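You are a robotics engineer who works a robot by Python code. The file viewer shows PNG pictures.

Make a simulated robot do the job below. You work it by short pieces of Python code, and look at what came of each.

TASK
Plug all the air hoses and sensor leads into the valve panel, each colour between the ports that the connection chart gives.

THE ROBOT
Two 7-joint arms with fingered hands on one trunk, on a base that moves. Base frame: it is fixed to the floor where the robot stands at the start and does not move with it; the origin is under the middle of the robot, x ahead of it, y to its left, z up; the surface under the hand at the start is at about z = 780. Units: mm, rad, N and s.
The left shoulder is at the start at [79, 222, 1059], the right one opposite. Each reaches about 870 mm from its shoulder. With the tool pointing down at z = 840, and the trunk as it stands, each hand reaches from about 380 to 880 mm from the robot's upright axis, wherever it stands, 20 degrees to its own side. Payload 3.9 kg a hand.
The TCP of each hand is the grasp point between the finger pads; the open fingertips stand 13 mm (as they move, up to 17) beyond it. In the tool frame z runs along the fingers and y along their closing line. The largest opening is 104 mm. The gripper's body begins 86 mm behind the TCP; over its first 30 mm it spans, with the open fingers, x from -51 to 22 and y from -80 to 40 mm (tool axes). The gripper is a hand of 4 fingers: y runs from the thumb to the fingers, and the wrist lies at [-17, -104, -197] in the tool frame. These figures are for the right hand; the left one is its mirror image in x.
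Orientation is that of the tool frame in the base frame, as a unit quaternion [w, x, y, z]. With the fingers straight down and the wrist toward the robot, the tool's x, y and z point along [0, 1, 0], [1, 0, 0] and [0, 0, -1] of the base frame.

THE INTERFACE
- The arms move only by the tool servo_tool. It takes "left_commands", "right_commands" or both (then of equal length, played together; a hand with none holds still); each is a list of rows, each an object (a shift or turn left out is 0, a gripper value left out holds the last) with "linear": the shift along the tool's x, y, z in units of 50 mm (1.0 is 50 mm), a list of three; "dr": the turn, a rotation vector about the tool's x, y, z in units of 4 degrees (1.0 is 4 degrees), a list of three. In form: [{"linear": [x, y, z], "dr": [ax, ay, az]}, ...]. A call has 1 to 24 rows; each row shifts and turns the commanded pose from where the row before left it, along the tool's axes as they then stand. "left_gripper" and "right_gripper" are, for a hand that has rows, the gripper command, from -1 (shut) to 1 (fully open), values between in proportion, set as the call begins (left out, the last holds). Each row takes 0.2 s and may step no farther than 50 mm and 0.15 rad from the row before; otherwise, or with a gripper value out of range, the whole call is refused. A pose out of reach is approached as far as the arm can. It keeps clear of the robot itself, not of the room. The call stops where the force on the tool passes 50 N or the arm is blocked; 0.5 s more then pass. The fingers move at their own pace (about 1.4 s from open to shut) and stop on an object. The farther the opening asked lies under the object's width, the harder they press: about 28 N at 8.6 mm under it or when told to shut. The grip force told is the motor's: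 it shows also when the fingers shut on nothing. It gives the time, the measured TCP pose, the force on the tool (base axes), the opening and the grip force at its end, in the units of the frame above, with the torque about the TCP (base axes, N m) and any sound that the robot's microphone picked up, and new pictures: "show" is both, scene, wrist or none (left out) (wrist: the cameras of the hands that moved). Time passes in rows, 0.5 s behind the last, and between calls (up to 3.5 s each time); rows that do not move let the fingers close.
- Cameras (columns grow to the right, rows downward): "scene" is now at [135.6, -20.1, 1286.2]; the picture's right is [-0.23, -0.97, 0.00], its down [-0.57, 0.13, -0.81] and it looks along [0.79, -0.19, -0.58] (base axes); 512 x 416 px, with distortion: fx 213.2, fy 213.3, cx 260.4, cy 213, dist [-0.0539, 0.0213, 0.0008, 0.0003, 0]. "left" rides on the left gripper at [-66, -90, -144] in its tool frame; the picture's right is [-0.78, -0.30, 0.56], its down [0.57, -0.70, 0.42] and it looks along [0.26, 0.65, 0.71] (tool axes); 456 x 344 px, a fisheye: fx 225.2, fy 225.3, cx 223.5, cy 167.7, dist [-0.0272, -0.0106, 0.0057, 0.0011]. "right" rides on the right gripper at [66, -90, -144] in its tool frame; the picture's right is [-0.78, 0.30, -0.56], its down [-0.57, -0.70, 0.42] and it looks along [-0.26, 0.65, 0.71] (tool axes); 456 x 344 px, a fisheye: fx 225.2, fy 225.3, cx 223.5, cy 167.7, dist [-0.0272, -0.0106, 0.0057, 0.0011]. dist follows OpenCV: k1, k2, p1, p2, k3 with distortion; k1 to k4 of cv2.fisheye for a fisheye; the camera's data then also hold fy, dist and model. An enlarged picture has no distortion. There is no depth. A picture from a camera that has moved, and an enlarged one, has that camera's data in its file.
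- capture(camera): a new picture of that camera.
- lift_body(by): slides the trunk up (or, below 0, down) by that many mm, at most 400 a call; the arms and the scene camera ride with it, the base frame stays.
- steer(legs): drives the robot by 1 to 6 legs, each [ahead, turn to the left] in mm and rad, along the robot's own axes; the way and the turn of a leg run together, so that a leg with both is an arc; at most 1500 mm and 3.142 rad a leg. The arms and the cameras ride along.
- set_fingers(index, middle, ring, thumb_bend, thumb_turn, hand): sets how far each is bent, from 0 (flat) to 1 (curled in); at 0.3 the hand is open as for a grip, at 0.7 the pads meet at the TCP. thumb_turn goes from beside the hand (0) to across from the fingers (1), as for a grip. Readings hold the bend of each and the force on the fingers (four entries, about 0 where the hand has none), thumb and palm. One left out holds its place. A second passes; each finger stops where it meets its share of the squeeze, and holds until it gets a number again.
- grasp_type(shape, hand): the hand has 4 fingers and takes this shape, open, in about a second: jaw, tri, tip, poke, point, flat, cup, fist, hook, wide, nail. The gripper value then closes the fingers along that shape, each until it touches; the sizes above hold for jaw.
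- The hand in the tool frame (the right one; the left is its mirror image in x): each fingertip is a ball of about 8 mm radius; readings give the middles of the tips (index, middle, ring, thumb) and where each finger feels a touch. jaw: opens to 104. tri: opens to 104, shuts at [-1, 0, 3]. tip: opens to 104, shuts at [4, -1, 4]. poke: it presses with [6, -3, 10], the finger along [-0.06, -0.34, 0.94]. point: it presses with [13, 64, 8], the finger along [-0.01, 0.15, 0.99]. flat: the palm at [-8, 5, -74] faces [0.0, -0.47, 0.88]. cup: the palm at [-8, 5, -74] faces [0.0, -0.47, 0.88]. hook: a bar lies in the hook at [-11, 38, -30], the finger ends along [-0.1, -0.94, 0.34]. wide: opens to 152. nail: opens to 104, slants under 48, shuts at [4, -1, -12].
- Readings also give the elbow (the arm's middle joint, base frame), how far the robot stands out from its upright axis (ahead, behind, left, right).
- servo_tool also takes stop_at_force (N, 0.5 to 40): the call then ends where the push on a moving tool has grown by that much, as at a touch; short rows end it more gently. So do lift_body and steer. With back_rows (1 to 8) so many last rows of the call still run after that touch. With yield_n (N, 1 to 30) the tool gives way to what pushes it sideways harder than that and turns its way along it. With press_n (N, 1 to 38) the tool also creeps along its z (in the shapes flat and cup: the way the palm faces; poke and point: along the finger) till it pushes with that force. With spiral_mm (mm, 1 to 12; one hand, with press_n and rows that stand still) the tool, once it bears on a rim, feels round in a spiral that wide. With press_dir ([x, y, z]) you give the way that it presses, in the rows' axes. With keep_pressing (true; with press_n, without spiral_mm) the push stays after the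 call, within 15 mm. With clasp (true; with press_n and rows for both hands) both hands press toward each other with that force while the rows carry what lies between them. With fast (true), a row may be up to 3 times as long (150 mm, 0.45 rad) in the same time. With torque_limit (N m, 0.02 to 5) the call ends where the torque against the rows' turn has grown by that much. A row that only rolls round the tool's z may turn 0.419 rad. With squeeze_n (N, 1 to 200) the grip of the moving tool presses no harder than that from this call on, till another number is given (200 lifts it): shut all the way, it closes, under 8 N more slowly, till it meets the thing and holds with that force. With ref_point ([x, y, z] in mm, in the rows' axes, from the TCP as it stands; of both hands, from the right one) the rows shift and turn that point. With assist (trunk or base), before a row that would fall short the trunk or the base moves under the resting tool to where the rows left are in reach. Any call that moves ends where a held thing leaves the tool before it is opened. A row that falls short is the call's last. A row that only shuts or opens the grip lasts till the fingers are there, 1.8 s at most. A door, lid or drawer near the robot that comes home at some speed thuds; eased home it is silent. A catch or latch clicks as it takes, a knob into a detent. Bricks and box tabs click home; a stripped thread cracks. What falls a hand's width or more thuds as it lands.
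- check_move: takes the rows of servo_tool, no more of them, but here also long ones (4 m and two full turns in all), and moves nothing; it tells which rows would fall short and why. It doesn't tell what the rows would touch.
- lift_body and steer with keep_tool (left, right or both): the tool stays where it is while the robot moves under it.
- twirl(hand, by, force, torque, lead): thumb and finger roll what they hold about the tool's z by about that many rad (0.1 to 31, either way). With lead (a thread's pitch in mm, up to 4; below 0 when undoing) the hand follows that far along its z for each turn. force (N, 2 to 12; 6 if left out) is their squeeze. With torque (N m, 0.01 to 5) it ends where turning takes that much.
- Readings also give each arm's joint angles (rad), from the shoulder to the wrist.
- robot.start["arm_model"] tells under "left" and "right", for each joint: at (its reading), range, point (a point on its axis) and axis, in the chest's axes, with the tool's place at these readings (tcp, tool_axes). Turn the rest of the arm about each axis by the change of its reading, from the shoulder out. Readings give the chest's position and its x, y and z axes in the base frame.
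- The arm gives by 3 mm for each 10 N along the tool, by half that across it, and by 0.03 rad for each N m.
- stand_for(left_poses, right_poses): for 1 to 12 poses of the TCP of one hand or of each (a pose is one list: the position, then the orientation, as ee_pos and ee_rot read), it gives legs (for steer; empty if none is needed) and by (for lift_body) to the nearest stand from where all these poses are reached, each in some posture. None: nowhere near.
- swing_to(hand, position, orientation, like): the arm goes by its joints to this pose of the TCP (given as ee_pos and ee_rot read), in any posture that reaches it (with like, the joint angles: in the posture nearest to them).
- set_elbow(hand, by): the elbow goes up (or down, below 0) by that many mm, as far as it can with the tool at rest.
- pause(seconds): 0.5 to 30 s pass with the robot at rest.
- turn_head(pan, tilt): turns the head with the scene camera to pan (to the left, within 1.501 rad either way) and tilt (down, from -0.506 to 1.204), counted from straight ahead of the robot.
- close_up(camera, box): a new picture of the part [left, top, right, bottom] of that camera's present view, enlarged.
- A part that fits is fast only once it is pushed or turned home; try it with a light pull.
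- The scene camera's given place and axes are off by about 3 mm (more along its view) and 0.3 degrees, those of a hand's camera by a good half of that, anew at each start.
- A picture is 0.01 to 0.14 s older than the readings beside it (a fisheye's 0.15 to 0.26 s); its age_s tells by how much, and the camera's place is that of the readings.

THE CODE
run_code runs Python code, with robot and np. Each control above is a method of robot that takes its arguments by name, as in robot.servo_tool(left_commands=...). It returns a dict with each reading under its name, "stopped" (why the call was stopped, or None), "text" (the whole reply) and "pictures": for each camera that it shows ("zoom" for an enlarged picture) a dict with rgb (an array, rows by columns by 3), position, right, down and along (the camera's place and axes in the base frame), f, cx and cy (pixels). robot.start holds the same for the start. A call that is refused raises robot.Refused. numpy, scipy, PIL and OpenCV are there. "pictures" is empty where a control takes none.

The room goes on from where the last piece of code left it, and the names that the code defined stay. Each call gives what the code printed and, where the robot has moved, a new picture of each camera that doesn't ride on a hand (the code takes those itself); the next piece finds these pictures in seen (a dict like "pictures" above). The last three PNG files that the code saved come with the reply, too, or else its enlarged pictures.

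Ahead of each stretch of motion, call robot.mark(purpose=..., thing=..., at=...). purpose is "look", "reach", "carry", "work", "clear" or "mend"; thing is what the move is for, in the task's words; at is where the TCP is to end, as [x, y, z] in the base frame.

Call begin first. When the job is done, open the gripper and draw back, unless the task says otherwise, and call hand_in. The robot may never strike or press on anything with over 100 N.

Request:
begin()

```text
The code runs in /workdir/runs/start0.
time: 0.0
left_ee_pos: [517.6, 198.3, 908.9]
left_ee_rot: [0.0, 0.707, 0.707, 0.0]
left_force: [-0.1, 1.1, -0.3]
left_ft_torque: [-0.02, 0.01, 0.02]
left_grip_width: 104.2
left_grip_force: 0.0
left_shape: jaw
left_bend: [0.3, 0.3, 0.3, 0.3, 0.98]
left_finger forces: [0.0, 0.0, 0.0, 0.0, 0.1, 0.1]
left_fingertips: [[-11.9, 59.0, 2.4], [11.8, 59.9, 3.9], [35.0, 59.9, -0.2], [0.1, -59.6, 1.2]]
left_joint angles: [0.44, 0.293, -0.164, 2.279, 0.211, -2.009, 0.436]
left_elbow: [227.5, 287.9, 816.7]
right_ee_pos: [449.6, -228.3, 875.5]
right_ee_rot: [0.0, 0.707, 0.707, 0.0]
right_force: [0.5, 1.0, -1.1]
right_ft_torque: [0.0, -0.02, -0.01]
right_grip_width: 103.5
right_grip_force: 0.1
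right_shape: jaw
right_bend: [0.3, 0.3, 0.3, 0.3, 0.98]
right_finger forces: [0.0, 0.0, 0.1, 0.0, 0.0, 0.1]
right_fingertips: [[12.4, 58.2, 3.0], [-11.0, 60.1, 4.4], [-35.4, 59.1, 0.3], [-0.3, -60.1, 0.9]]
right_joint angles: [0.171, 0.279, -0.127, 2.508, 0.175, -1.986, 0.358]
right_elbow: [150.2, -296.3, 787.3]
trunk travel left (down, up): [-510.0, 430.0]
robot x, y, heading: [-1.0, 0.6, -0.003]
stands out: [595.0, 235.0, 354.0, 359.0]
chest position: [0.1, 0.4, 1056.7]
chest axes: [[1.0, 0.0, -0.0001], [0.0, 1.0, 0.0], [0.0001, 0.0, 1.0]]
head pan, tilt: [-0.232, 0.62]
at 0 s; pictures: scene
```

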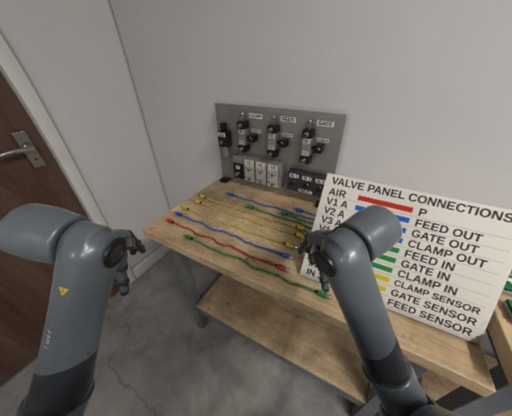

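```python
print(robot.start.keys())
for k,v in robot.start.items():
    if k not in('pictures','text'): print(k,v)
p=robot.start['pictures']['scene']
print({k:v for k,v in p.items() if k!='rgb'})
from PIL import Image
import os
print(os.getcwd())
r=robot.close_up(camera='scene',box=[200,90,360,220])
Image.fromarray(r['pictures']['zoom']['rgb']).save('a.png'); print(r['text'],r['pictures']['zoom']['rgb'].shape,{k:v for k,v in r['pictures']['zoom'].items() if k!='rgb'})
r=robot.close_up(camera='scene',box=[290,160,512,345])
Image.fromarray(r['pictures']['zoom']['rgb']).save('b.png')
r=robot.close_up(camera='scene',box=[145,165,345,320])
Image.fromarray(r['pictures']['zoom']['rgb']).save('c.png')
```

```text
dict_keys(['stopped', 'text', 'time', 'left_ee_pos', 'left_ee_rot', 'left_force', 'left_ft_torque', 'left_grip_width', 'left_grip_force', 'left_shape', 'left_bend', 'left_finger forces', 'left_fingertips', 'left_joint angles', 'left_elbow', 'right_ee_pos', 'right_ee_rot', 'right_force', 'right_ft_torque', 'right_grip_width', 'right_grip_force', 'right_shape', 'right_bend', 'right_finger forces', 'right_fingertips', 'right_joint angles', 'right_elbow', 'trunk travel left (down, up)', 'robot x, y, heading', 'stands out', 'chest position', 'chest axes', 'head pan, tilt', 'pictures', 'arm_model'])
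stopped None
time 0.0
left_ee_pos [517.6, 198.3, 908.9]
left_ee_rot [0.0, 0.707, 0.707, 0.0]
left_force [-0.1, 1.1, -0.3]
left_ft_torque [-0.02, 0.01, 0.02]
left_grip_width 104.2
left_grip_force 0.0
left_shape jaw
left_bend [0.3, 0.3, 0.3, 0.3, 0.98]
left_finger forces [0.0, 0.0, 0.0, 0.0, 0.1, 0.1]
left_fingertips [[-11.9, 59.0, 2.4], [11.8, 59.9, 3.9], [35.0, 59.9, -0.2], [0.1, -59.6, 1.2]]
left_joint angles [0.44, 0.293, -0.164, 2.279, 0.211, -2.009, 0.436]
left_elbow [227.5, 287.9, 816.7]
right_ee_pos [449.6, -228.3, 875.5]
right_ee_rot [0.0, 0.707, 0.707, 0.0]
right_force [0.5, 1.0, -1.1]
right_ft_torque [0.0, -0.02, -0.01]
right_grip_width 103.5
right_grip_force 0.1
right_shape jaw
right_bend [0.3, 0.3, 0.3, 0.3, 0.98]
right_finger forces [0.0, 0.0, 0.1, 0.0, 0.0, 0.1]
right_fingertips [[12.4, 58.2, 3.0], [-11.0, 60.1, 4.4], [-35.4, 59.1, 0.3], [-0.3, -60.1, 0.9]]
right_joint angles [0.171, 0.279, -0.127, 2.508, 0.175, -1.986, 0.358]
right_elbow [150.2, -296.3, 787.3]
trunk travel left (down, up) [-510.0, 430.0]
robot x, y, heading [-1.0, 0.6, -0.003]
stands out [595.0, 235.0, 354.0, 359.0]
chest position [0.1, 0.4, 1056.7]
chest axes [[1.0, 0.0, -0.0001], [0.0, 1.0, 0.0], [0.0001, 0.0, 1.0]]
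head pan, tilt [-0.232, 0.62]
arm_model {'left': {'at': [0.44052, 0.29234, -0.16441, 2.27905, 0.21136, -2.0094, 0.43633], 'range': [[-1.15192, 2.96706], [-0.40143, 2.56563], [-2.56563, 2.56563], [0.03491, 2.51327], [-2.86234, 2.86234], [-2.00713, 2.00713], [-3.00197, 3.00197]], 'point': [[69.9, 153.5, 0.1], [78.6, 222.5, 2.0], [115.6, 245.0, -73.2], [228.5, 289.3, -238.0], [299.1, 248.0, -159.9], [412.5, 215.1, 48.8], [445.6, 215.1, 4.9]], 'axis': [[0.0, -0.9553, -0.2955], [0.9044, -0.126, 0.4076], [-0.4266, -0.26, 0.8663], [-0.1513, -0.9238, -0.3517], [-0.3998, 0.3826, -0.833], [-0.3375, -0.9063, -0.2543], [-0.6018, 0.0, 0.7986]], 'slides': [False, False, False, False, False, False, False], 'tcp': [516.9, 198.3, -147.7], 'tool_axes': [[0.0, 1.0, 0.0], [1.0, 0.0, 0.0], [0.0, 0.0, -1.0]]}, 'right': {'at': [0.17069, 0.27943, -0.12671, 2.50856, 0.17418, -1.98671, 0.35727], 'range': [[-1.15192, 2.96706], [-0.40143, 2.56563], [-2.56563, 2.56563], [0.03491, 2.51327], [-2.86234, 2.86234], [-2.00713, 2.00713], [-3.00197, 3.00197]], 'point': [[69.9, -153.5, 0.1], [73.3, -223.0, 0.4], [88.1, -246.5, -81.8], [151.6, -296.4, -269.8], [226.2, -262.1, -192.0], [345.6, -245.6, 15.2], [378.7, -245.5, -28.7]], 'axis': [[0.0, -0.9553, 0.2955], [-0.9855, -0.0502, -0.1624], [0.1699, -0.2715, -0.9473], [0.128, -0.9471, 0.2944], [0.4411, 0.3202, 0.8384], [0.28, -0.9366, 0.2104], [0.6018, 0.0004, -0.7987]], 'slides': [False, False, False, False, False, False, False], 'tcp': [450.0, -228.7, -181.3], 'tool_axes': [[-0.0007, 1.0, 0.0], [1.0, 0.0007, -0.0001], [-0.0001, 0.0, -1.0]]}}
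{'position': array([ 135.6,  -20.1, 1286.2]), 'right': array([-0.2292, -0.9734,  0.    ]), 'down': array([-0.5652,  0.1331, -0.8141]), 'along': array([ 0.7924, -0.1866, -0.5807]), 'f': 213.2, 'cx': 260.4, 'cy': 213.0, 'fy': 213.3, 'dist': array([-0.0539,  0.0213,  0.0008,  0.0003,  0.    ]), 'model': 'radial', 'age_s': 0.026}
/workdir/runs/start0
3.12 times; it has an f, cx and cy of its own (416, 512, 3) {'position': array([ 135.6,  -20.1, 1286.2]), 'right': array([-0.2292, -0.9734,  0.    ]), 'down': array([-0.5652,  0.1331, -0.8141]), 'along': array([ 0.7924, -0.1866, -0.5807]), 'f': 665.6, 'cx': 192.9, 'cy': 393.9, 'age_s': 0.026}
at 0 s; pictures: a.png, b.png, c.png
```

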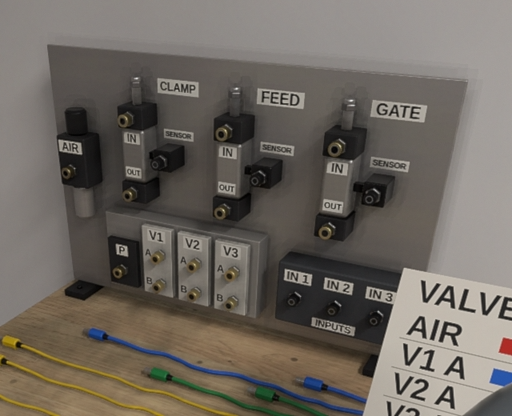

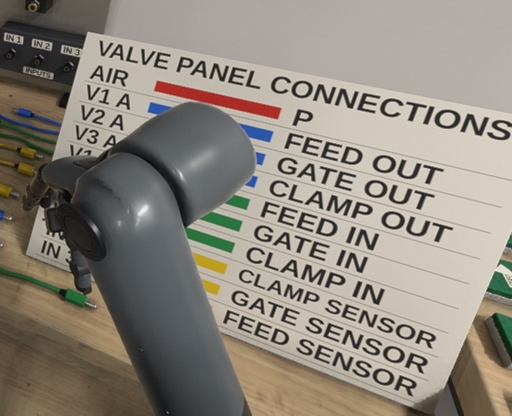

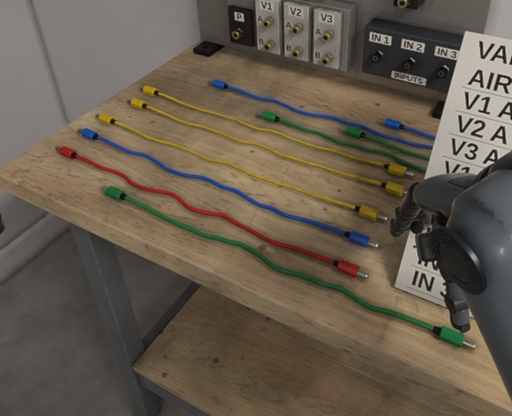

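```python
import cv2, json, pickle
from PIL import Image
from scipy.spatial.transform import Rotation as Rot
np.set_printoptions(precision=1,suppress=True,linewidth=160)
PICS={}
def save(p,name,scale=1):
    im=Image.fromarray(p['rgb'])
    if scale!=1: im=im.resize((int(im.width*scale),int(im.height*scale)),Image.LANCZOS)
    im.save(name+'.png'); PICS[name]=p
def cap(cam,name,scale=2):
    r=robot.capture(camera=cam); p=r['pictures'][cam]; save(p,name,scale); return p
def zoom(cam,box,name,scale=2):
    r=robot.close_up(camera=cam,box=[int(b) for b in box]); p=r['pictures']['zoom']; save(p,name,scale); return p
def ray(p,u,v):
    f=p['f']; fy=p.get('fy',f)
    if 'dist' in p and p.get('model') is not None:
        K=np.array([[f,0,p['cx']],[0,fy,p['cy']],[0,0,1.]])
        pt=np.array([[[u,v]]],float)
        if p['model']=='radial': x,y=cv2.undistortPoints(pt,K,np.array(p['dist'],float))[0,0]
        else: x,y=cv2.fisheye.undistortPoints(pt,K,np.array(p['dist'],float))[0,0]
    else: x,y=(u-p['cx'])/f,(v-p['cy'])/fy
    d=np.array(p['along'])+x*np.array(p['right'])+y*np.array(p['down'])
    return np.array(p['position'],float),d/np.linalg.norm(d)
def proj(p,X):
    X=np.atleast_2d(np.array(X,float))-np.array(p['position'])
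    c=np.stack([X@p['right'],X@p['down'],X@p['along']],1)
    f=p['f']; fy=p.get('fy',f)
    K=np.array([[f,0,p['cx']],[0,fy,p['cy']],[0,0,1.]])
    if p.get('model')=='radial': uv=cv2.projectPoints(c,np.zeros(3),np.zeros(3),K,np.array(p['dist'],float))[0][:,0]
    elif p.get('model') is not None: uv=cv2.fisheye.projectPoints(c[None],np.zeros(3),np.zeros(3),K,np.array(p['dist'],float))[0][0]
    else: uv=np.stack([f*c[:,0]/c[:,2]+p['cx'],fy*c[:,1]/c[:,2]+p['cy']],1)
    return uv
def onz(p,u,v,z):
    o,d=ray(p,u,v); return o+d*(z-o[2])/d[2]
def onplane(p,u,v,P0,n):
    o,d=ray(p,u,v); return o+d*((np.array(P0)-o)@n)/(d@n)
def tri(rays):
    A=np.zeros((3,3));b=np.zeros(3)
    for o,d in rays:
        M=np.eye(3)-np.outer(d,d);A+=M;b+=M@o
    X=np.linalg.solve(A,b)
    return X,[float(np.linalg.norm(np.cross(X-o,d))) for o,d in rays]
pl=cap('left','L0'); pr=cap('right','R0'); ps=cap('scene','S0')
print({k:v for k,v in pl.items() if k!='rgb'})
```

```text
{'position': array([ 428.4,  132.6, 1051.6]), 'right': array([-0.3, -0.8, -0.6]), 'down': array([-0.7,  0.6, -0.4]), 'along': array([ 0.6,  0.3, -0.7]), 'f': 225.2, 'cx': 223.5, 'cy': 167.7, 'fy': 225.3, 'dist': array([-0., -0.,  0.,  0.]), 'model': 'fisheye', 'age_s': 0.247}
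at 0 s; pictures: L0.png, R0.png, S0.png
```

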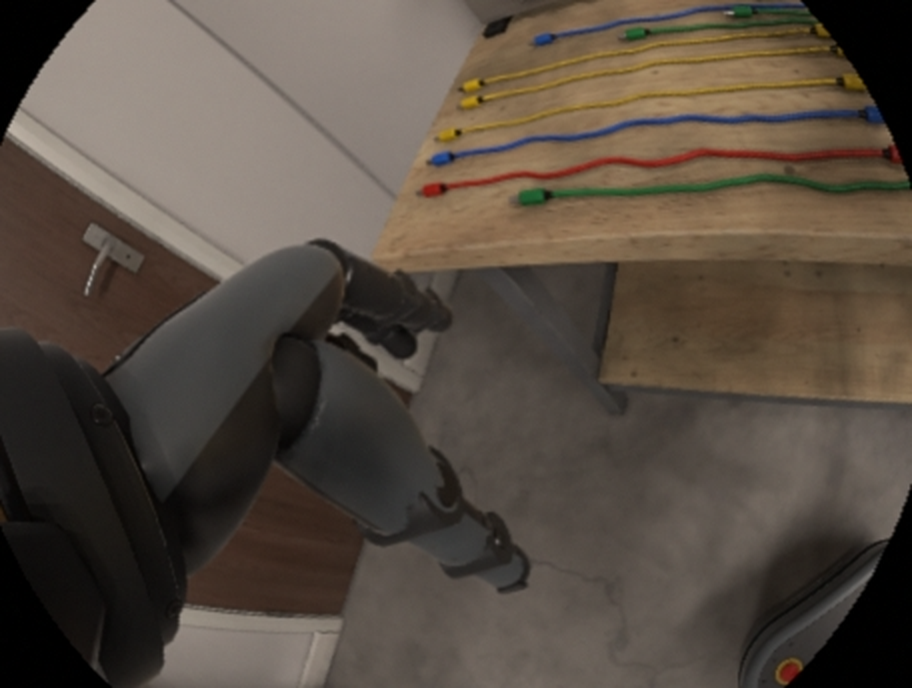

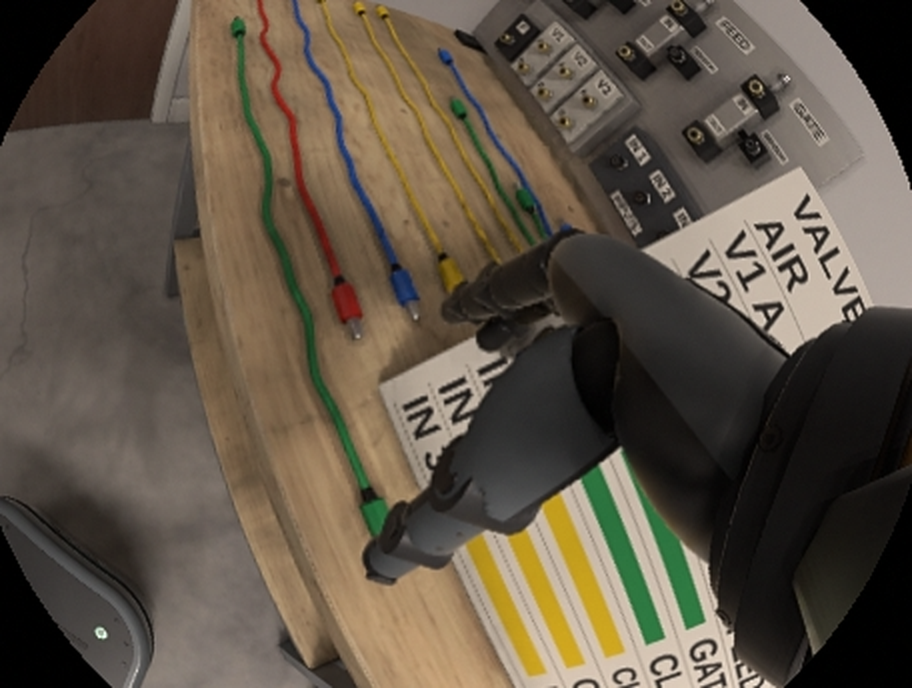

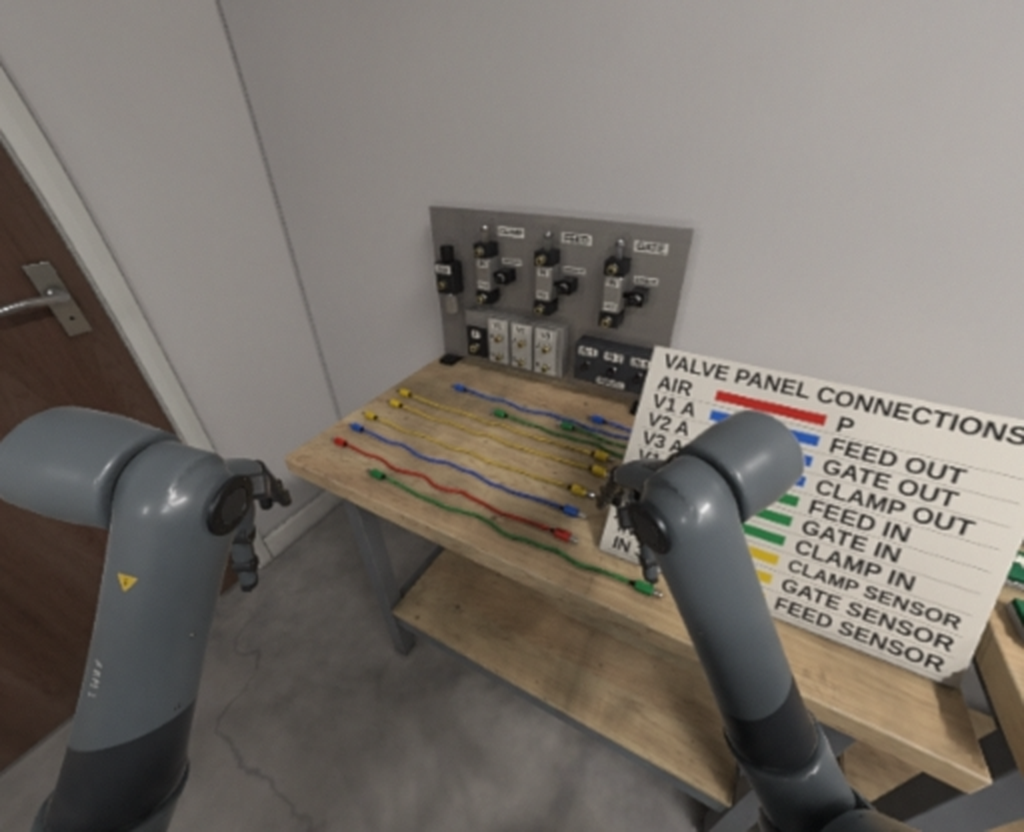

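```python
zs=zoom('scene',[205,95,355,215],'Zs',2)
zr=zoom('right',[220,0,440,166],'Zr',2)
zl=zoom('left',[190,0,420,150],'Zl',2)
for n,(u,v) in dict(corner=(287,461),edgeR=(980,780),edge2=(600,590),backL=(438,358)).items():
    print(n,onz(ps,u/2,v/2,780))
```

```text
corner [817.3 266.  780. ]
edgeR [ 159.9 -476.6  780. ]
edge2 [ 435.2 -199.3  780. ]
backL [1178.   -40.5  780. ]
at 0 s; pictures: Zs.png, Zr.png, Zl.png
```

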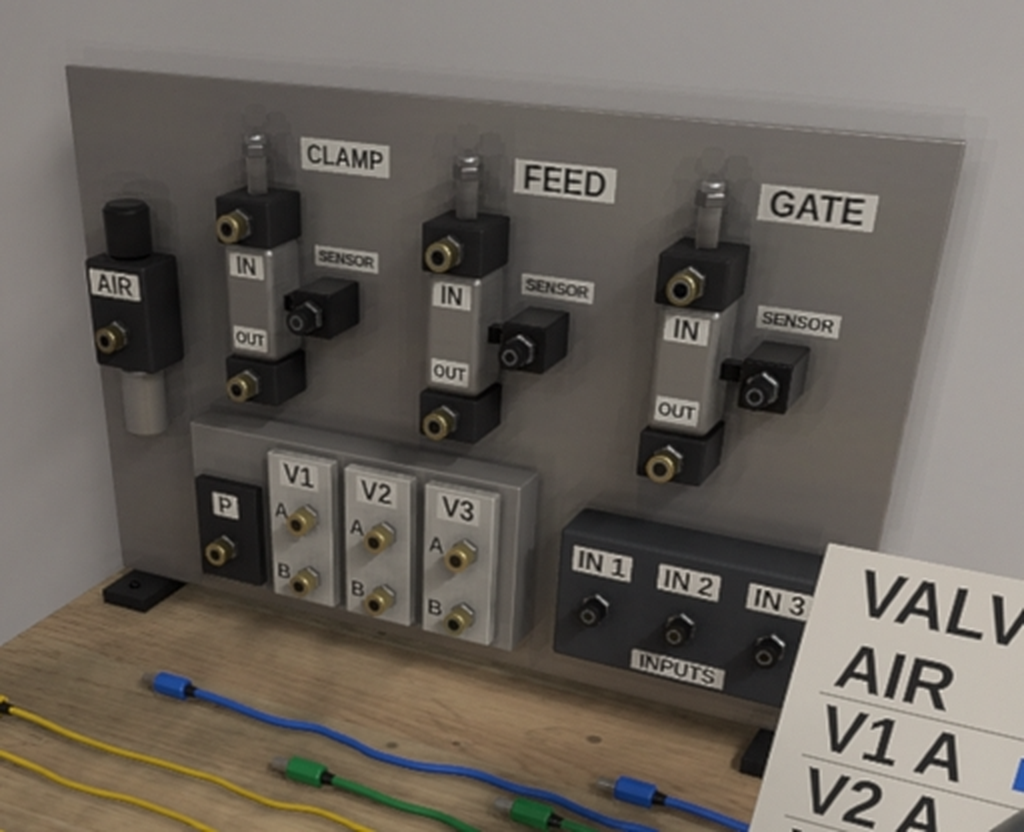

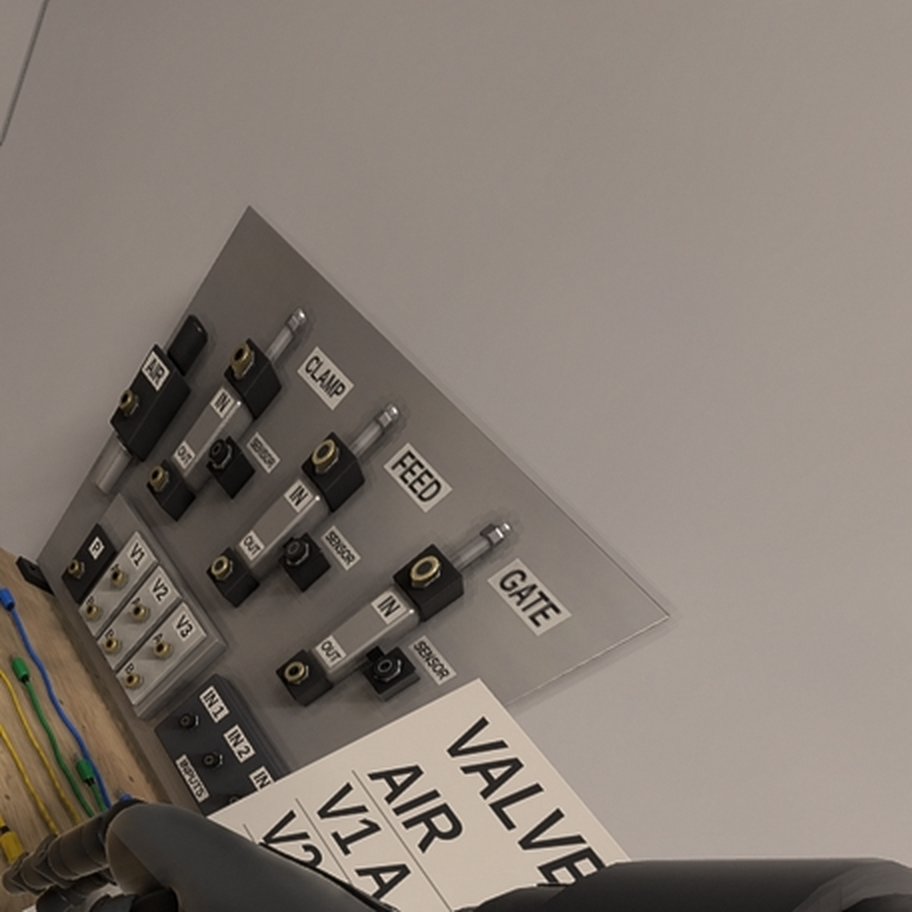

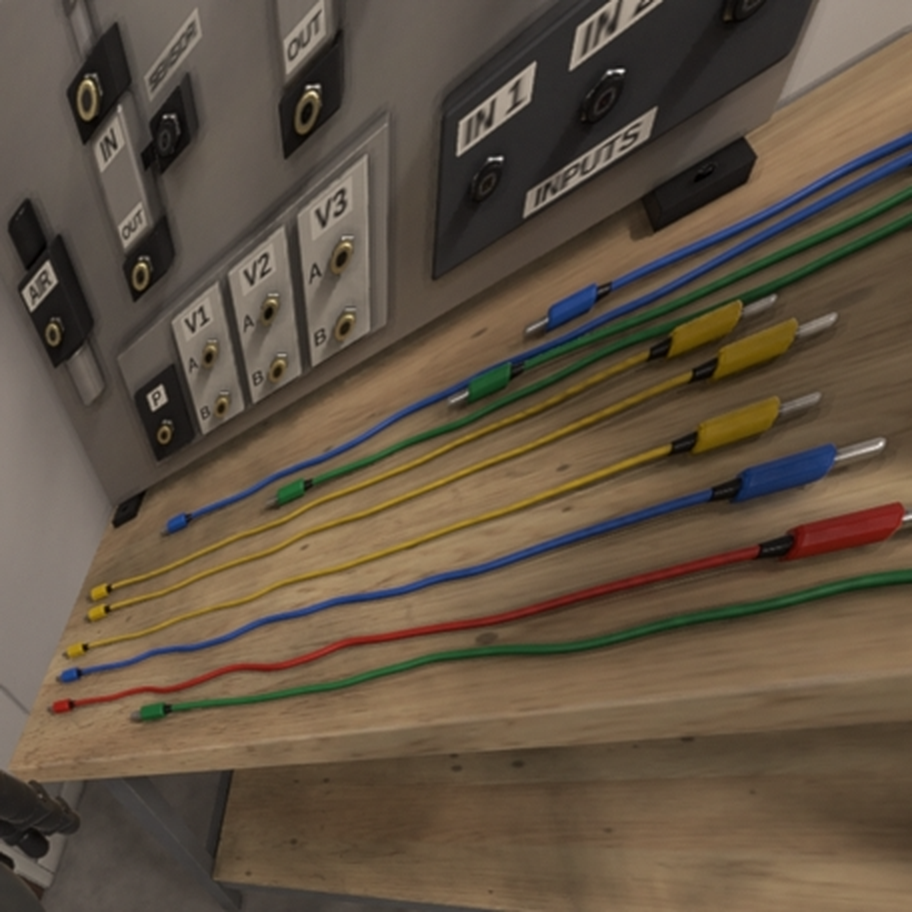

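```python
def px(p,u,v,s=2): return ray(p,(u+0.5)/s-0.5,(v+0.5)/s-0.5)
obs={
'AIR':dict(s=(108,339),r=(126,405),l=(53,334)),
'CLAMP IN':dict(s=(229,228),r=(239,361),l=(87,99)),
'CLAMP OUT':dict(s=(239,387),r=(156,479),l=(141,274)),
'CLAMP SENSOR':dict(s=(299,321),r=(217,453),l=(165,134)),
'FEED IN':dict(s=(439,256),r=(323,456)),
'FEED OUT':dict(s=(435,425),r=(220,567),l=(307,113)),
'FEED SENSOR':dict(s=(512,355),r=(294,551)),
'GATE IN':dict(s=(681,289),r=(425,571)),
'GATE OUT':dict(s=(660,466),r=(296,672)),
'GATE SENSOR':dict(s=(757,394),r=(386,669)),
'P':dict(s=(216,553),r=(74,568),l=(164,434)),
'V1 A':dict(s=(298,522),r=(116,577),l=(209,353)),
'V1 B':dict(s=(301,582),r=(91,610),l=(221,406)),
'V2 A':dict(s=(375,539),r=(139,611),l=(269,310)),
'V2 B':dict(s=(376,601),r=(110,645),l=(277,370)),
'V3 A':dict(s=(456,557),r=(161,648),l=(342,257)),
'V3 B':dict(s=(455,621),r=(131,681),l=(345,326)),
'IN 1':dict(s=(589,613),r=(185,721),l=(486,180)),
'IN 2':dict(s=(675,633),r=(209,761),l=(603,98)),
'IN 3':dict(s=(764,654),r=(232,801)),
}
cams=dict(s=zs,r=zr,l=zl)
P0={}
for k,o in obs.items():
    X,e=tri([px(cams[c],*uv) for c,uv in o.items()]); P0[k]=X; print(k,X,np.array(e))
A=np.array(list(P0.values()))
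c=A.mean(0); u,s,vt=np.linalg.svd(A[:,:2]-c[:2]); print(vt, np.degrees(np.arctan2(vt[1,1],vt[1,0])))
pc=PICS.get('c')
# plugs on table
for n,(a,b) in dict(blue=((173,685),(177,523)),green=((305,770),(290,492)),blue2=((635,791),(573,307)),green2=((532,812),(490,382))).items():
    print(n,tri([px(zs,*a),px(zl,*b)]))
print('chart corner',tri([px(zs,829,545),px(zr,479,680)]))
print('panel corners',tri([px(zs,66,67),px(zr,249,207)]),tri([px(zs,963,143),px(zr,670,617)]))
print('chart lower left',tri([px(ps,600,547),px(pr,381,385)]))
print('table corner',tri([px(ps,287,461),px(pl,376,262)]))
```

```text
AIR [1129.   -63.4  990.1] [4.5 3.3 3.5]
CLAMP IN [1057.  -140.8 1073.8] [4.3 3.  3.5]
CLAMP OUT [1056.9 -141.4  974.5] [4.1 2.9 2.9]
CLAMP SENSOR [1022.6 -176.4 1025.1] [4.6 2.5 3.6]
FEED IN [ 942.5 -246.2 1075.6] [0.4 0.4]
FEED OUT [ 959.2 -248.1  974.9] [4.2 3.9 2.9]
FEED SENSOR [ 907.8 -280.4 1027.8] [0.1 0.1]
GATE IN [ 845.9 -350.3 1076.5] [0.4 0.4]
GATE OUT [ 840.8 -348.3  981.6] [0.3 0.3]
GATE SENSOR [ 815.  -386.1 1028.2] [1. 1.]
P [1073.4 -120.3  852.1] [5.1 4.3 3.2]
V1 A [1025.5 -171.4  890.6] [4.9 2.8 3.2]
V1 B [1027.8 -171.9  844.4] [5.  3.8 3. ]
V2 A [ 987.  -216.2  890.7] [4.7 4.2 2.9]
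V2 B [ 990.3 -217.2  842.9] [4.6 3.2 2.6]
V3 A [ 947.6 -260.6  890.2] [4.2 3.9 2.5]
V3 B [ 950.3 -262.4  842.7] [4.4 3.1 2.3]
IN 1 [ 887.4 -330.2  872.9] [5.1 2.9 2.6]
IN 2 [ 851.7 -373.5  872. ] [4.7 2.8 2.3]
IN 3 [ 792.7 -402.5  881.3] [2.8 2.8]
[[-0.7 -0.7]
 [ 0.7 -0.7]] -44.30829376449135
blue (array([1021.2,  -78.2,  777.5]), [3.623015765181751, 3.6230157651816928])
green (array([ 890.4, -149. ,  778.7]), [2.7858696977897974, 2.7858696977898805])
blue2 (array([ 815.8, -345.8,  780.5]), [2.070831805537488, 2.070831805537573])
green2 (array([ 809.3, -275.8,  780.5]), [2.263968853551637, 2.2639688535515003])
chart corner (array([ 604.1, -313.1, 1044.3]), [1.6759044965885186, 1.6759044965885046])
panel corners (array([1175.8,  -61.3, 1146.2]), [1.6206973546596781, 1.6206973546597045]) (array([ 811. , -473.1, 1148. ]), [1.5198263096120534, 1.5198263096119815])
chart lower left (array([ 506.3, -223.9,  780.7]), [3.5552336983096535, 3.5552336983096695])
table corner (array([837.8, 277.8, 769.7]), [4.353423398776564, 4.353423398776567])
at 0 s; pictures: none, as the robot has not moved
```

```python
import time
HD=np.radians(-41.5)
def setframe(h):
    global HD,NA,NB,RT
    HD=h;NA=np.array([np.cos(h),np.sin(h),0]);NB=np.array([-np.sin(h),np.cos(h),0]);RT=np.stack([NA,NB,[0,0,1]],1)
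setframe(HD)
def T(X): return np.array(X)@RT
def W(x): return np.array(x)@RT.T
for k,X in P0.items(): print(k,T(X))
for uv in [(335,503),(250,572),(238,560)]: print('wall',T(onz(ps,uv[0]/2,uv[1]/2,0)))
print('leg',T(onz(ps,402/2,652/2,0)), T(onz(pl,620/2,412/2,0)))
print('shelf corner',[T(x) if i==0 else x for i,x in enumerate(tri([px(ps,395,610),px(pl,600,380)]))])
for z in (200,300,400):
    print('base',z,[onz(pl,u/2,v/2,z) for u,v in [(740,680),(760,630),(880,545)]],[onz(pr,u/2,v/2,z) for u,v in [(10,498),(130,600),(152,660)]])
z1=zoom('right',[155,120,230,180],'Zplug',2)
z2=zoom('left',[330,0,456,110],'Zl2',2)
z3=zoom('scene',[270,230,345,305],'Zs2',2)
```

```text
AIR [887.6 700.6 990.1]
CLAMP IN [ 885.   595.  1073.8]
CLAMP OUT [885.3 594.4 974.5]
CLAMP SENSOR [ 882.7  545.5 1025.1]
FEED IN [ 869.   440.2 1075.6]
FEED OUT [882.8 449.8 974.9]
FEED SENSOR [ 865.8  391.5 1027.8]
GATE IN [ 865.7  298.2 1076.5]
GATE OUT [860.5 296.3 981.6]
GATE SENSOR [ 866.3  250.9 1028.2]
P [883.7 621.1 852.1]
V1 A [881.7 551.1 890.6]
V1 B [883.7 552.3 844.4]
V2 A [882.5 492.1 890.7]
V2 B [885.6 493.5 842.9]
V3 A [882.4 432.7 890.2]
V3 B [885.6 433.2 842.7]
IN 1 [883.4 340.7 872.9]
IN 2 [885.4 284.6 872. ]
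IN 3 [860.4 223.8 881.3]
wall [ 847.4 1350.9    0. ]
wall [ 457.4 1355.6    0. ]
wall [ 468.  1442.4    0. ]
leg [503.3 689.5   0. ] [507.2 694.    0. ]
shelf corner [array([526.5, 698. , 186.7]), [2.4263253150592345, 2.4263253150592035]]
base 200 [array([163. , 201.3, 200. ]), array([235.5, 134.8, 200. ]), array([ 224.6, -126.8,  200. ])] [array([229.9, 133.5, 200. ]), array([ 222.6, -138.6,  200. ]), array([ 141.5, -213.5,  200. ])]
base 300 [array([194.1, 193.2, 300. ]), array([258.1, 134.5, 300. ]), array([248.6, -96.3, 300. ])] [array([245.8,  97.4, 300. ]), array([ 239.4, -141.5,  300. ]), array([ 168.2, -207.2,  300. ])]
base 400 [array([225.3, 185.2, 400. ]), array([280.8, 134.3, 400. ]), array([272.5, -65.9, 400. ])] [array([261.7,  61.3, 400. ]), array([ 256.2, -144.4,  400. ]), array([ 194.9, -201. ,  400. ])]
at 0 s; pictures: Zplug.png, Zl2.png, Zs2.png
```

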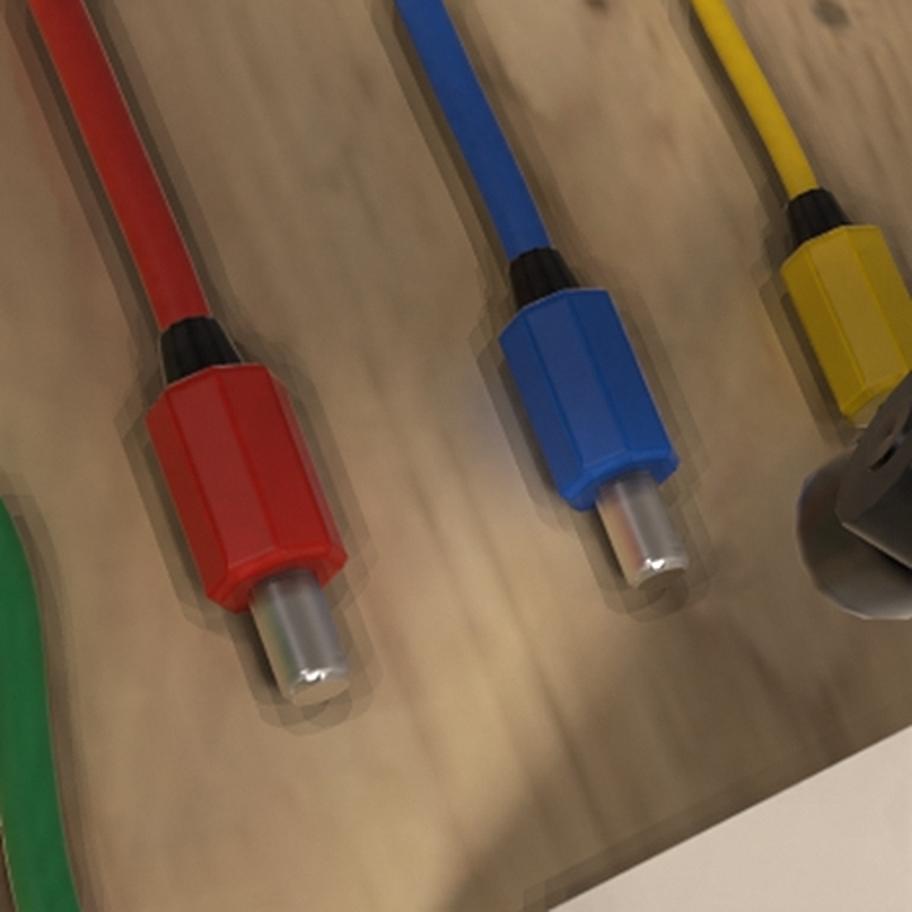

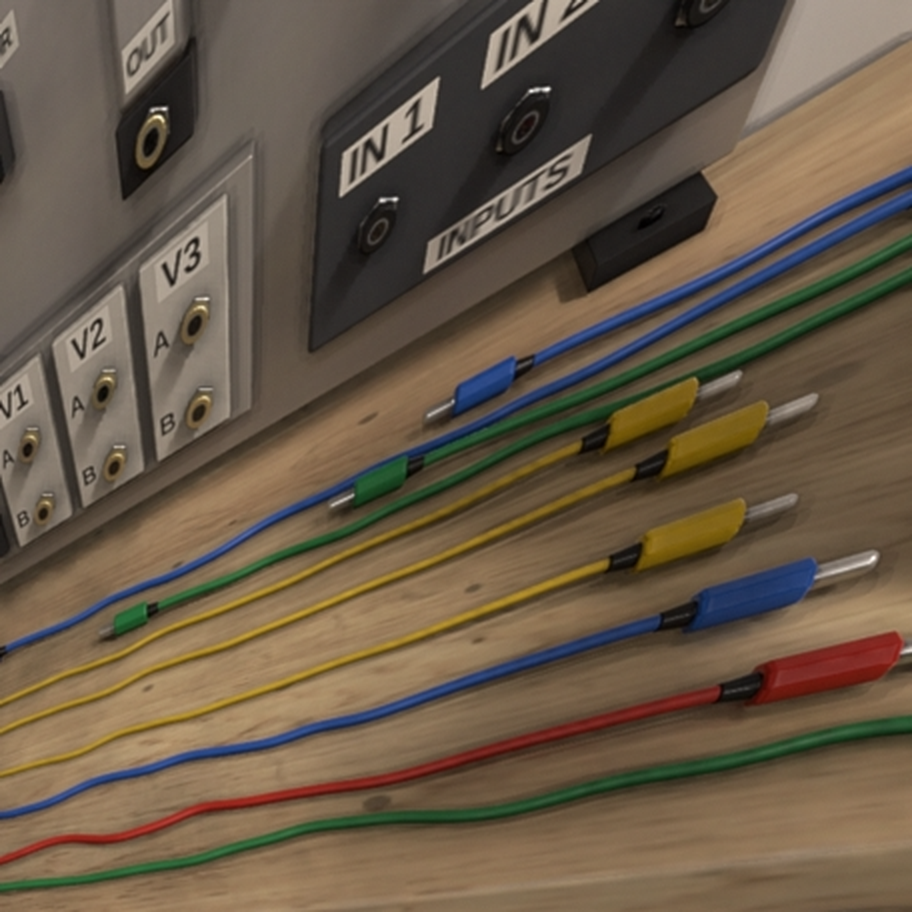

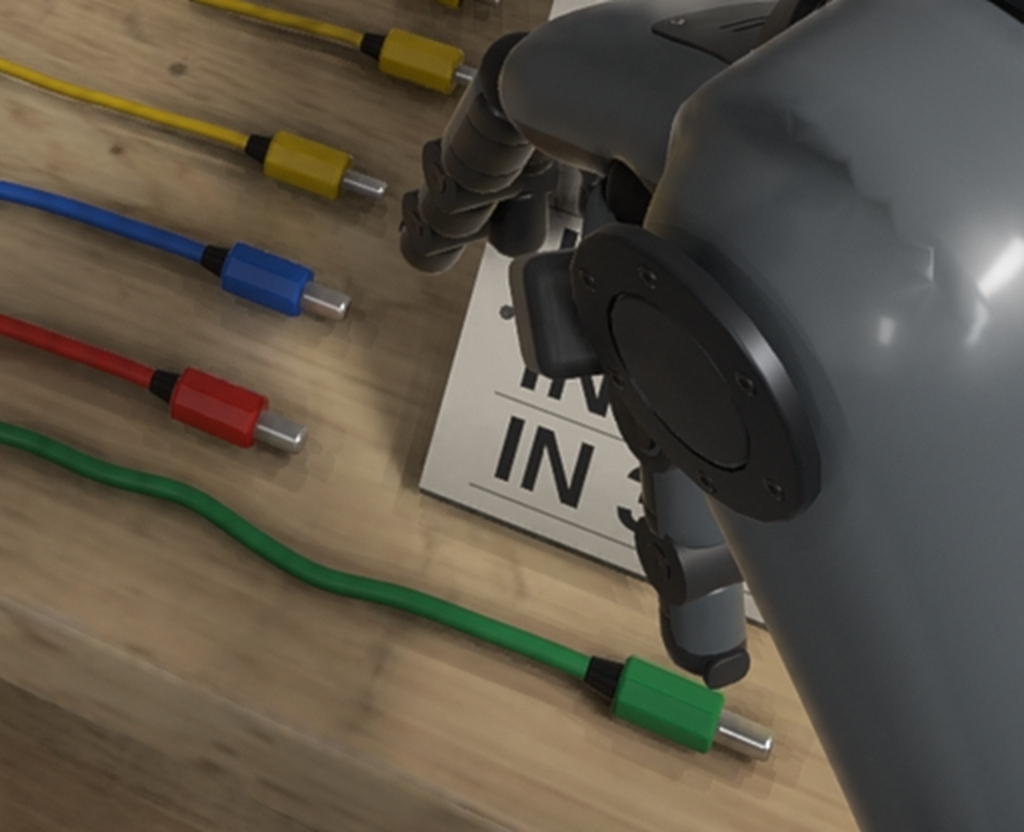

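```python
def pz(p,u,v,z,s=2): return onz(p,(u+.5)/s-.5,(v+.5)/s-.5,z)
for z in (780,788):
    a=pz(z3,617,682,z); b=pz(z3,716,724,z); c=pz(z3,771,746,z); d=pz(z3,588,669,z)
    print(z,'body',np.linalg.norm(a-b),'stem',np.linalg.norm(b-c),'boot',np.linalg.norm(a-d),T(a),T(b),T(c))
    o,_=ray(z3,0,0); dist=(a-o)@z3['along']; print('w',np.hypot(637-614,657-708)/2/z3['f']*dist,'stem d',26/2/z3['f']*dist,'hose',24/2/z3['f']*dist)
    a=pz(z1,207,392,z); b=pz(z1,283,577,z); c=pz(z1,317,685,z)
    print(z,'body',np.linalg.norm(a-b),'stem',np.linalg.norm(b-c),T(a),T(b),T(c))
    o,_=ray(z1,0,0); dist=(a-o)@z1['along']; print('w',np.hypot(275-148,372-420)/2/z1['f']*dist,'stem d',66/2/z1['f']*(c-o)@z1['along'])
for n,a,b,c in [('red',(218,407),(247,480),(832,660)),('blue',(265,280),(590,387),(755,592)),('yel',(308,165),(862,322),(692,535))]:
    print(n,[T(x) if i==0 else np.array(x) for i,x in enumerate(tri([px(z3,*a),px(z1,*b)]))],[T(x) if i==0 else np.array(x) for i,x in enumerate(tri([px(z3,*a),px(z2,*c)]))])
z4=zoom('scene',[155,180,265,260],'Zs3',2)
```

```text
780 body 24.360405458400614 stem 13.11511691106713 boot 7.349193377275736 [488.9 101.  780. ] [488.9  76.6 780. ] [489.3  63.5 780. ]
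w 13.78312582326323 stem d 6.405439003815136 hose 5.912712926598588
780 body 24.065419183812846 stem 13.486595669809054 [526.9 243.  780. ] [527.6 219.  780. ] [526.8 205.5 780. ]
w 15.55844888499272 stem d 7.341763640321226
788 body 23.97541287905011 stem 12.90784520958842 boot 7.233046504462194 [483.  100.6 788. ] [483.   76.6 788. ] [483.4  63.7 788. ]
w 13.565296888877402 stem d 6.304207253458516 hose 5.819268233961708
788 body 23.261899344620474 stem 13.036291974656761 [521.9 238.8 788. ] [522.6 215.6 788. ] [521.8 202.5 788. ]
w 15.03896812088612 stem d 7.096629628958248
red [array([515.3, 221.5, 793.2]), array([4.3, 4.3])] [array([522.4, 222.6, 783. ]), array([2.8, 2.8])]
blue [array([549.1, 221.5, 810.5]), array([4.1, 4.1])] [array([572.5, 229.7, 781.9]), array([2.3, 2.3])]
yel [array([583.4, 222.8, 821.8]), array([2.5, 2.5])] [array([623.6, 236.9, 780.9]), array([1.9, 1.9])]
at 0 s; pictures: Zs3.png
```

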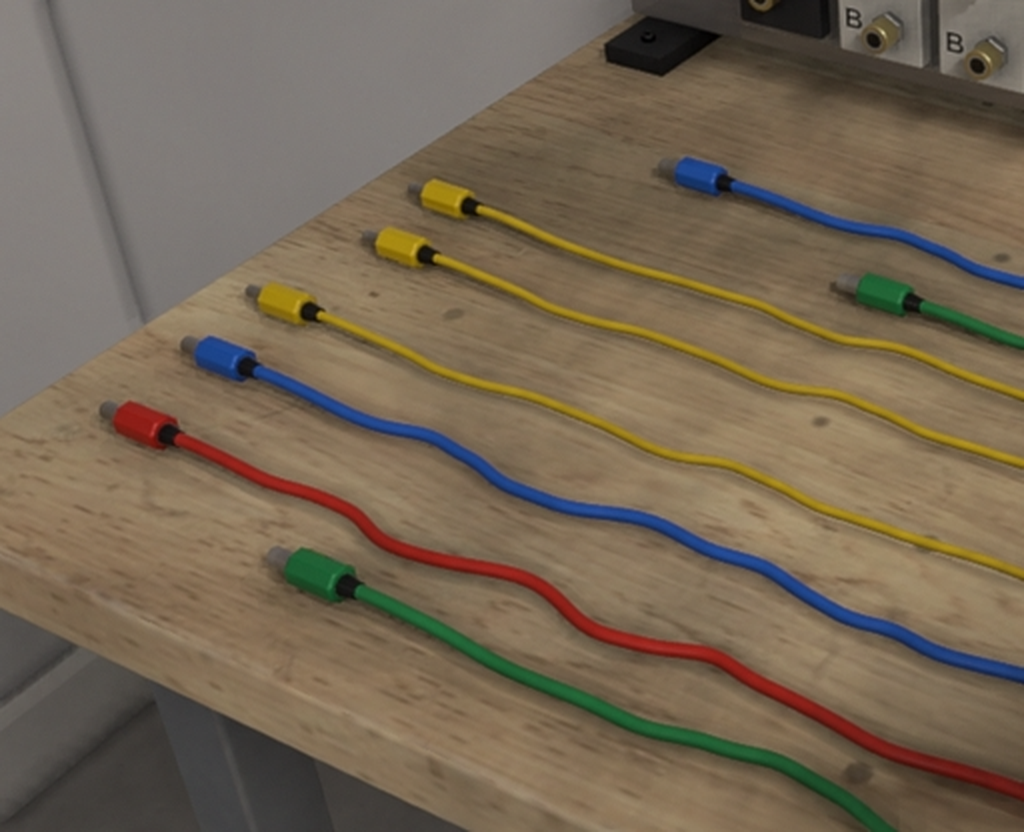

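```python
AM=robot.start['arm_model']
def rodr(a,t):
    K=np.array([[0,-a[2],a[1]],[a[2],0,-a[0]],[-a[1],a[0],0]]);return np.eye(3)+np.sin(t)*K+(1-np.cos(t))*K@K
MOD={h:dict(at=np.array(AM[h]['at']),rng=np.array(AM[h]['range']),pt=np.array(AM[h]['point']),ax=np.array(AM[h]['axis'])/np.linalg.norm(AM[h]['axis'],axis=1)[:,None],tcp=np.array(AM[h]['tcp']),R=np.array(AM[h]['tool_axes']).T) for h in AM}
def fk(h,q):
    m=MOD[h];R=np.eye(3);t=np.zeros(3);pts=[];axs=[]
    for i in range(7):
        pts.append(R@m['pt'][i]+t);axs.append(R@m['ax'][i])
        Ri=rodr(m['ax'][i],q[i]-m['at'][i]);t=t+R@(m['pt'][i]-Ri@m['pt'][i]);R=R@Ri
    return R@m['tcp']+t,R@m['R'],np.array(pts),np.array(axs)
def ik(h,p,R,q0,it=60,cen=0.0):
    m=MOD[h];q=np.array(q0,float);mid=m['rng'].mean(1);half=(m['rng'][:,1]-m['rng'][:,0])/2
    for k in range(it):
        x,Rx,pts,axs=fk(h,q)
        e=np.r_[(p-x)/300,Rot.from_matrix(R@Rx.T).as_rotvec()]
        if np.linalg.norm(e)<1e-4 and (cen==0 or k>it*0.7): break
        J=np.r_[np.cross(axs,x-pts).T/300,axs.T]
        Jp=J.T@np.linalg.inv(J@J.T+1e-3*np.eye(6))
        dq=Jp@e
        if cen and k<it*0.7: dq+=(np.eye(7)-Jp@J)@(-cen*((q-mid)/half)**3)
        dq*=min(1,0.3/np.abs(dq).max())
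        q=np.clip(q+dq,m['rng'][:,0],m['rng'][:,1])
    x,Rx,pts,axs=fk(h,q)
    return q,np.linalg.norm(p-x)+300*np.linalg.norm(Rot.from_matrix(R@Rx.T).as_rotvec()),pts
UP=np.array([0,0,1.])
def toolR(h,t,th,roll=0.0):
    # option A: plug tip on the index side; t = unit plug direction (horizontal), th tilt of the fingers toward the tip
    t=np.array(t,float);t/=np.linalg.norm(t)
    u=UP-t*(UP@t);u/=np.linalg.norm(u)
    z=np.sin(th)*t-np.cos(th)*u; x=np.cos(th)*t+np.sin(th)*u
    if h=='left': x=-x
    y=np.cross(z,x)
    return rodr(t,roll)@np.stack([x,y,z],1)
for h in MOD:
    x,R,pts,axs=fk(h,MOD[h]['at']);print(h,pts[1],pts[3],pts[5],np.linalg.norm(pts[1]-pts[3]),np.linalg.norm(pts[3]-pts[5]),R.T@(pts[5]-x),R.T@(pts[6]-x))
PT={'AIR':(883,700,990),'CLAMP IN':(883,595,1074),'CLAMP OUT':(883,595,974),'CLAMP SENSOR':(883,546,1025),'FEED IN':(883,447,1074),'FEED OUT':(883,447,974),'FEED SENSOR':(883,398,1025),'GATE IN':(883,299,1074),'GATE OUT':(883,299,974),'GATE SENSOR':(883,250,1025),'P':(883,621,852),'V1 A':(883,551,890),'V1 B':(883,551,843),'V2 A':(883,492,890),'V2 B':(883,492,843),'V3 A':(883,433,890),'V3 B':(883,433,843),'IN 1':(883,341,872),'IN 2':(883,285,872),'IN 3':(883,229,872)}
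for n,uv in dict(g3=(317,574),r=(143,424),b3=(223,358),y3=(284,303),y2=(399,247),y1=(446,198),b2=(699,175),g2=(882,294)).items(): print(n,T(pz(z4,*uv,783)))
for n,uv in dict(b1=(635,791),g1=(532,812)).items(): print(n,T(pz(zs,*uv,783)))
def study(a0,b0,hd,zc,h,poses,verbose=True):
    Rc=rodr(UP,hd);c=np.array([a0,b0,zc]);out=[]
    q=MOD[h]['at'].copy()
    for n,p,R in poses:
        best=None
        for q0 in ([0.8,0.6,-0.3,1.5,0.2,-0.8,0.3],[0.8,0.9,-0.8,1.5,1.2,-0.8,-0.8],[0.8,0.4,-0.3,1.5,-1.0,-0.8,1.5]):
            q,e,pts=ik(h,Rc.T@(np.array(p,float)-c),Rc.T@R,q0,cen=0.3)
            m=np.minimum(q-MOD[h]['rng'][:,0],MOD[h]['rng'][:,1]-q).min()
            s=m-e
            if best is None or s>best[0]: best=(s,q,e,pts@Rc.T+c,m)
        out.append(best)
        if verbose: print('%-13s'%n,np.array2string(best[1],precision=2),'e%.1f m%.2f'%(best[2],best[4]),'elb',best[3][3].round(),'wr',best[3][5].round())
    return out
th=np.radians(45)
Rp=[('pk%d'%i,p,toolR('right',[0,1,0],th)) for i,p in enumerate([(483,560,785),(522,700,785),(720,700,785),(838,280,785),(815,620,785)])]
Rp+=[(k,np.array(PT[k])-[12,0,0],toolR('right',[1,0,0],th)) for k in ['P','V1 B','V3 A','IN 1','IN 3']]
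Lp=[('pk%d'%i,p,toolR('left',[0,-1,0],th)) for i,p in enumerate([(483,90,785),(522,230,785),(720,230,785),(800,200,785)])]
Lp+=[(k,np.array(PT[k])-[12,0,0],toolR('left',[1,0,0],th)) for k in ['AIR','CLAMP IN','FEED OUT','GATE IN','GATE OUT','GATE SENSOR']]
_=study(190,470,0,1150,'right',Rp);_=study(190,470,0,1150,'left',Lp)
```

```text
left [ 78.6 222.5   2. ] [ 228.5  289.3 -238. ] [412.5 215.1  48.8] 290.7443034695607 348.73468425150946 [  16.8 -104.4 -196.5] [  16.8  -71.3 -152.6]
right [  73.3 -223.     0.4] [ 151.6 -296.4 -269.8] [ 345.6 -245.6   15.2] 290.73439768971264 348.48477728589523 [ -16.8 -104.4 -196.5] [ -16.8  -71.3 -152.6]
g3 [487.1 563.3 783. ]
r [522.8 695.  783. ]
b3 [573.5 701.2 783. ]
y3 [618.4 709.  783. ]
y2 [680.  695.4 783. ]
y1 [725.8 706.  783. ]
b2 [804.  608.1 783. ]
g2 [754.6 471.1 783. ]
b1 [833.3 279.  783. ]
g1 [782.2 326.5 783. ]
pk0           [-0.33  0.51 -1.13  2.23 -0.49 -0.73  1.54] e0.0 m0.28 elb [172. 133. 896.] wr [379. 409. 912.]
pk1           [-0.07  0.08 -1.24  1.82 -0.53 -0.87  1.64] e0.0 m0.48 elb [250. 252. 860.] wr [418. 549. 912.]
pk2           [ 0.47  0.04 -1.01  1.43 -0.05 -0.73  1.6 ] e0.0 m0.44 elb [407. 272. 898.] wr [616. 549. 912.]
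pk3           [ 0.34  0.64 -0.32  1.52  1.22 -0.79  0.41] e0.0 m0.99 elb [384.  89. 938.] wr [734. 129. 912.]
pk4           [ 0.61  0.18 -0.89  1.33  0.31 -0.62  1.36] e0.0 m0.58 elb [450. 238. 924.] wr [711. 469. 912.]
P             [ 1.63 -0.34 -2.26  0.5   1.5  -1.48  3.  ] e109.9 m0.00 elb [ 499.  435. 1109.] wr [ 737.  671. 1000.]
V1 B          [ 1.11 -0.36 -0.95  0.44 -0.16 -1.59  2.92] e0.0 m0.04 elb [ 478.  414. 1027.] wr [720. 655. 970.]
V3 A          [ 0.67 -0.22 -0.48  1.1  -0.79 -1.64  2.46] e0.0 m0.18 elb [446. 345. 942.] wr [ 720.  537. 1017.]
IN 1          [ 0.5  -0.11 -0.38  1.3  -0.83 -1.53  2.32] e0.0 m0.29 elb [419. 305. 910.] wr [720. 445. 999.]
IN 3          [ 0.4  -0.01 -0.21  1.47 -0.78 -1.39  2.14] e0.0 m0.39 elb [400. 266. 893.] wr [720. 333. 999.]
pk0           [ 0.09 -0.33 -1.4   1.28 -0.69 -0.91  1.96] e0.0 m0.07 elb [287. 572. 887.] wr [379. 241. 912.]
pk1           [-0.05  0.05 -1.25  1.79 -0.54 -0.88  1.66] e0.0 m0.45 elb [255. 680. 860.] wr [418. 381. 912.]
pk2           [ 0.49  0.02 -1.02  1.39 -0.06 -0.73  1.62] e0.0 m0.42 elb [411. 661. 900.] wr [616. 381. 912.]
pk3           [ 0.79 -0.1  -1.02  0.95  0.13 -0.54  1.65] e0.0 m0.30 elb [468. 611. 954.] wr [696. 351. 912.]
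AIR           [ 0.58 -0.06 -0.14  1.59 -0.78 -1.6   1.93] e0.0 m0.35 elb [443. 654. 922.] wr [ 720.  596. 1117.]
CLAMP IN      [ 0.85 -0.18 -0.2   1.44 -0.85 -1.81  1.96] e0.0 m0.20 elb [485. 601. 976.] wr [ 720.  491. 1201.]
FEED OUT      [ 0.92 -0.3  -0.48  1.   -0.71 -1.8   2.44] e0.0 m0.11 elb [476. 560. 992.] wr [ 720.  343. 1101.]
GATE IN       [ 2.04 -0.27 -1.94  0.55  1.54 -1.67  2.96] e26.8 m0.04 elb [ 487.  485. 1215.] wr [ 712.  213. 1210.]
GATE OUT      [ 1.87 -0.32 -2.06  0.52  1.52 -1.59  3.  ] e50.8 m0.00 elb [ 494.  489. 1168.] wr [ 726.  228. 1117.]
GATE SENSOR   [ 2.   -0.28 -1.96  0.53  1.55 -1.66  3.  ] e102.2 m0.00 elb [ 490.  487. 1205.] wr [ 720.  220. 1194.]
at 0 s; pictures: none, as the robot has not moved
```

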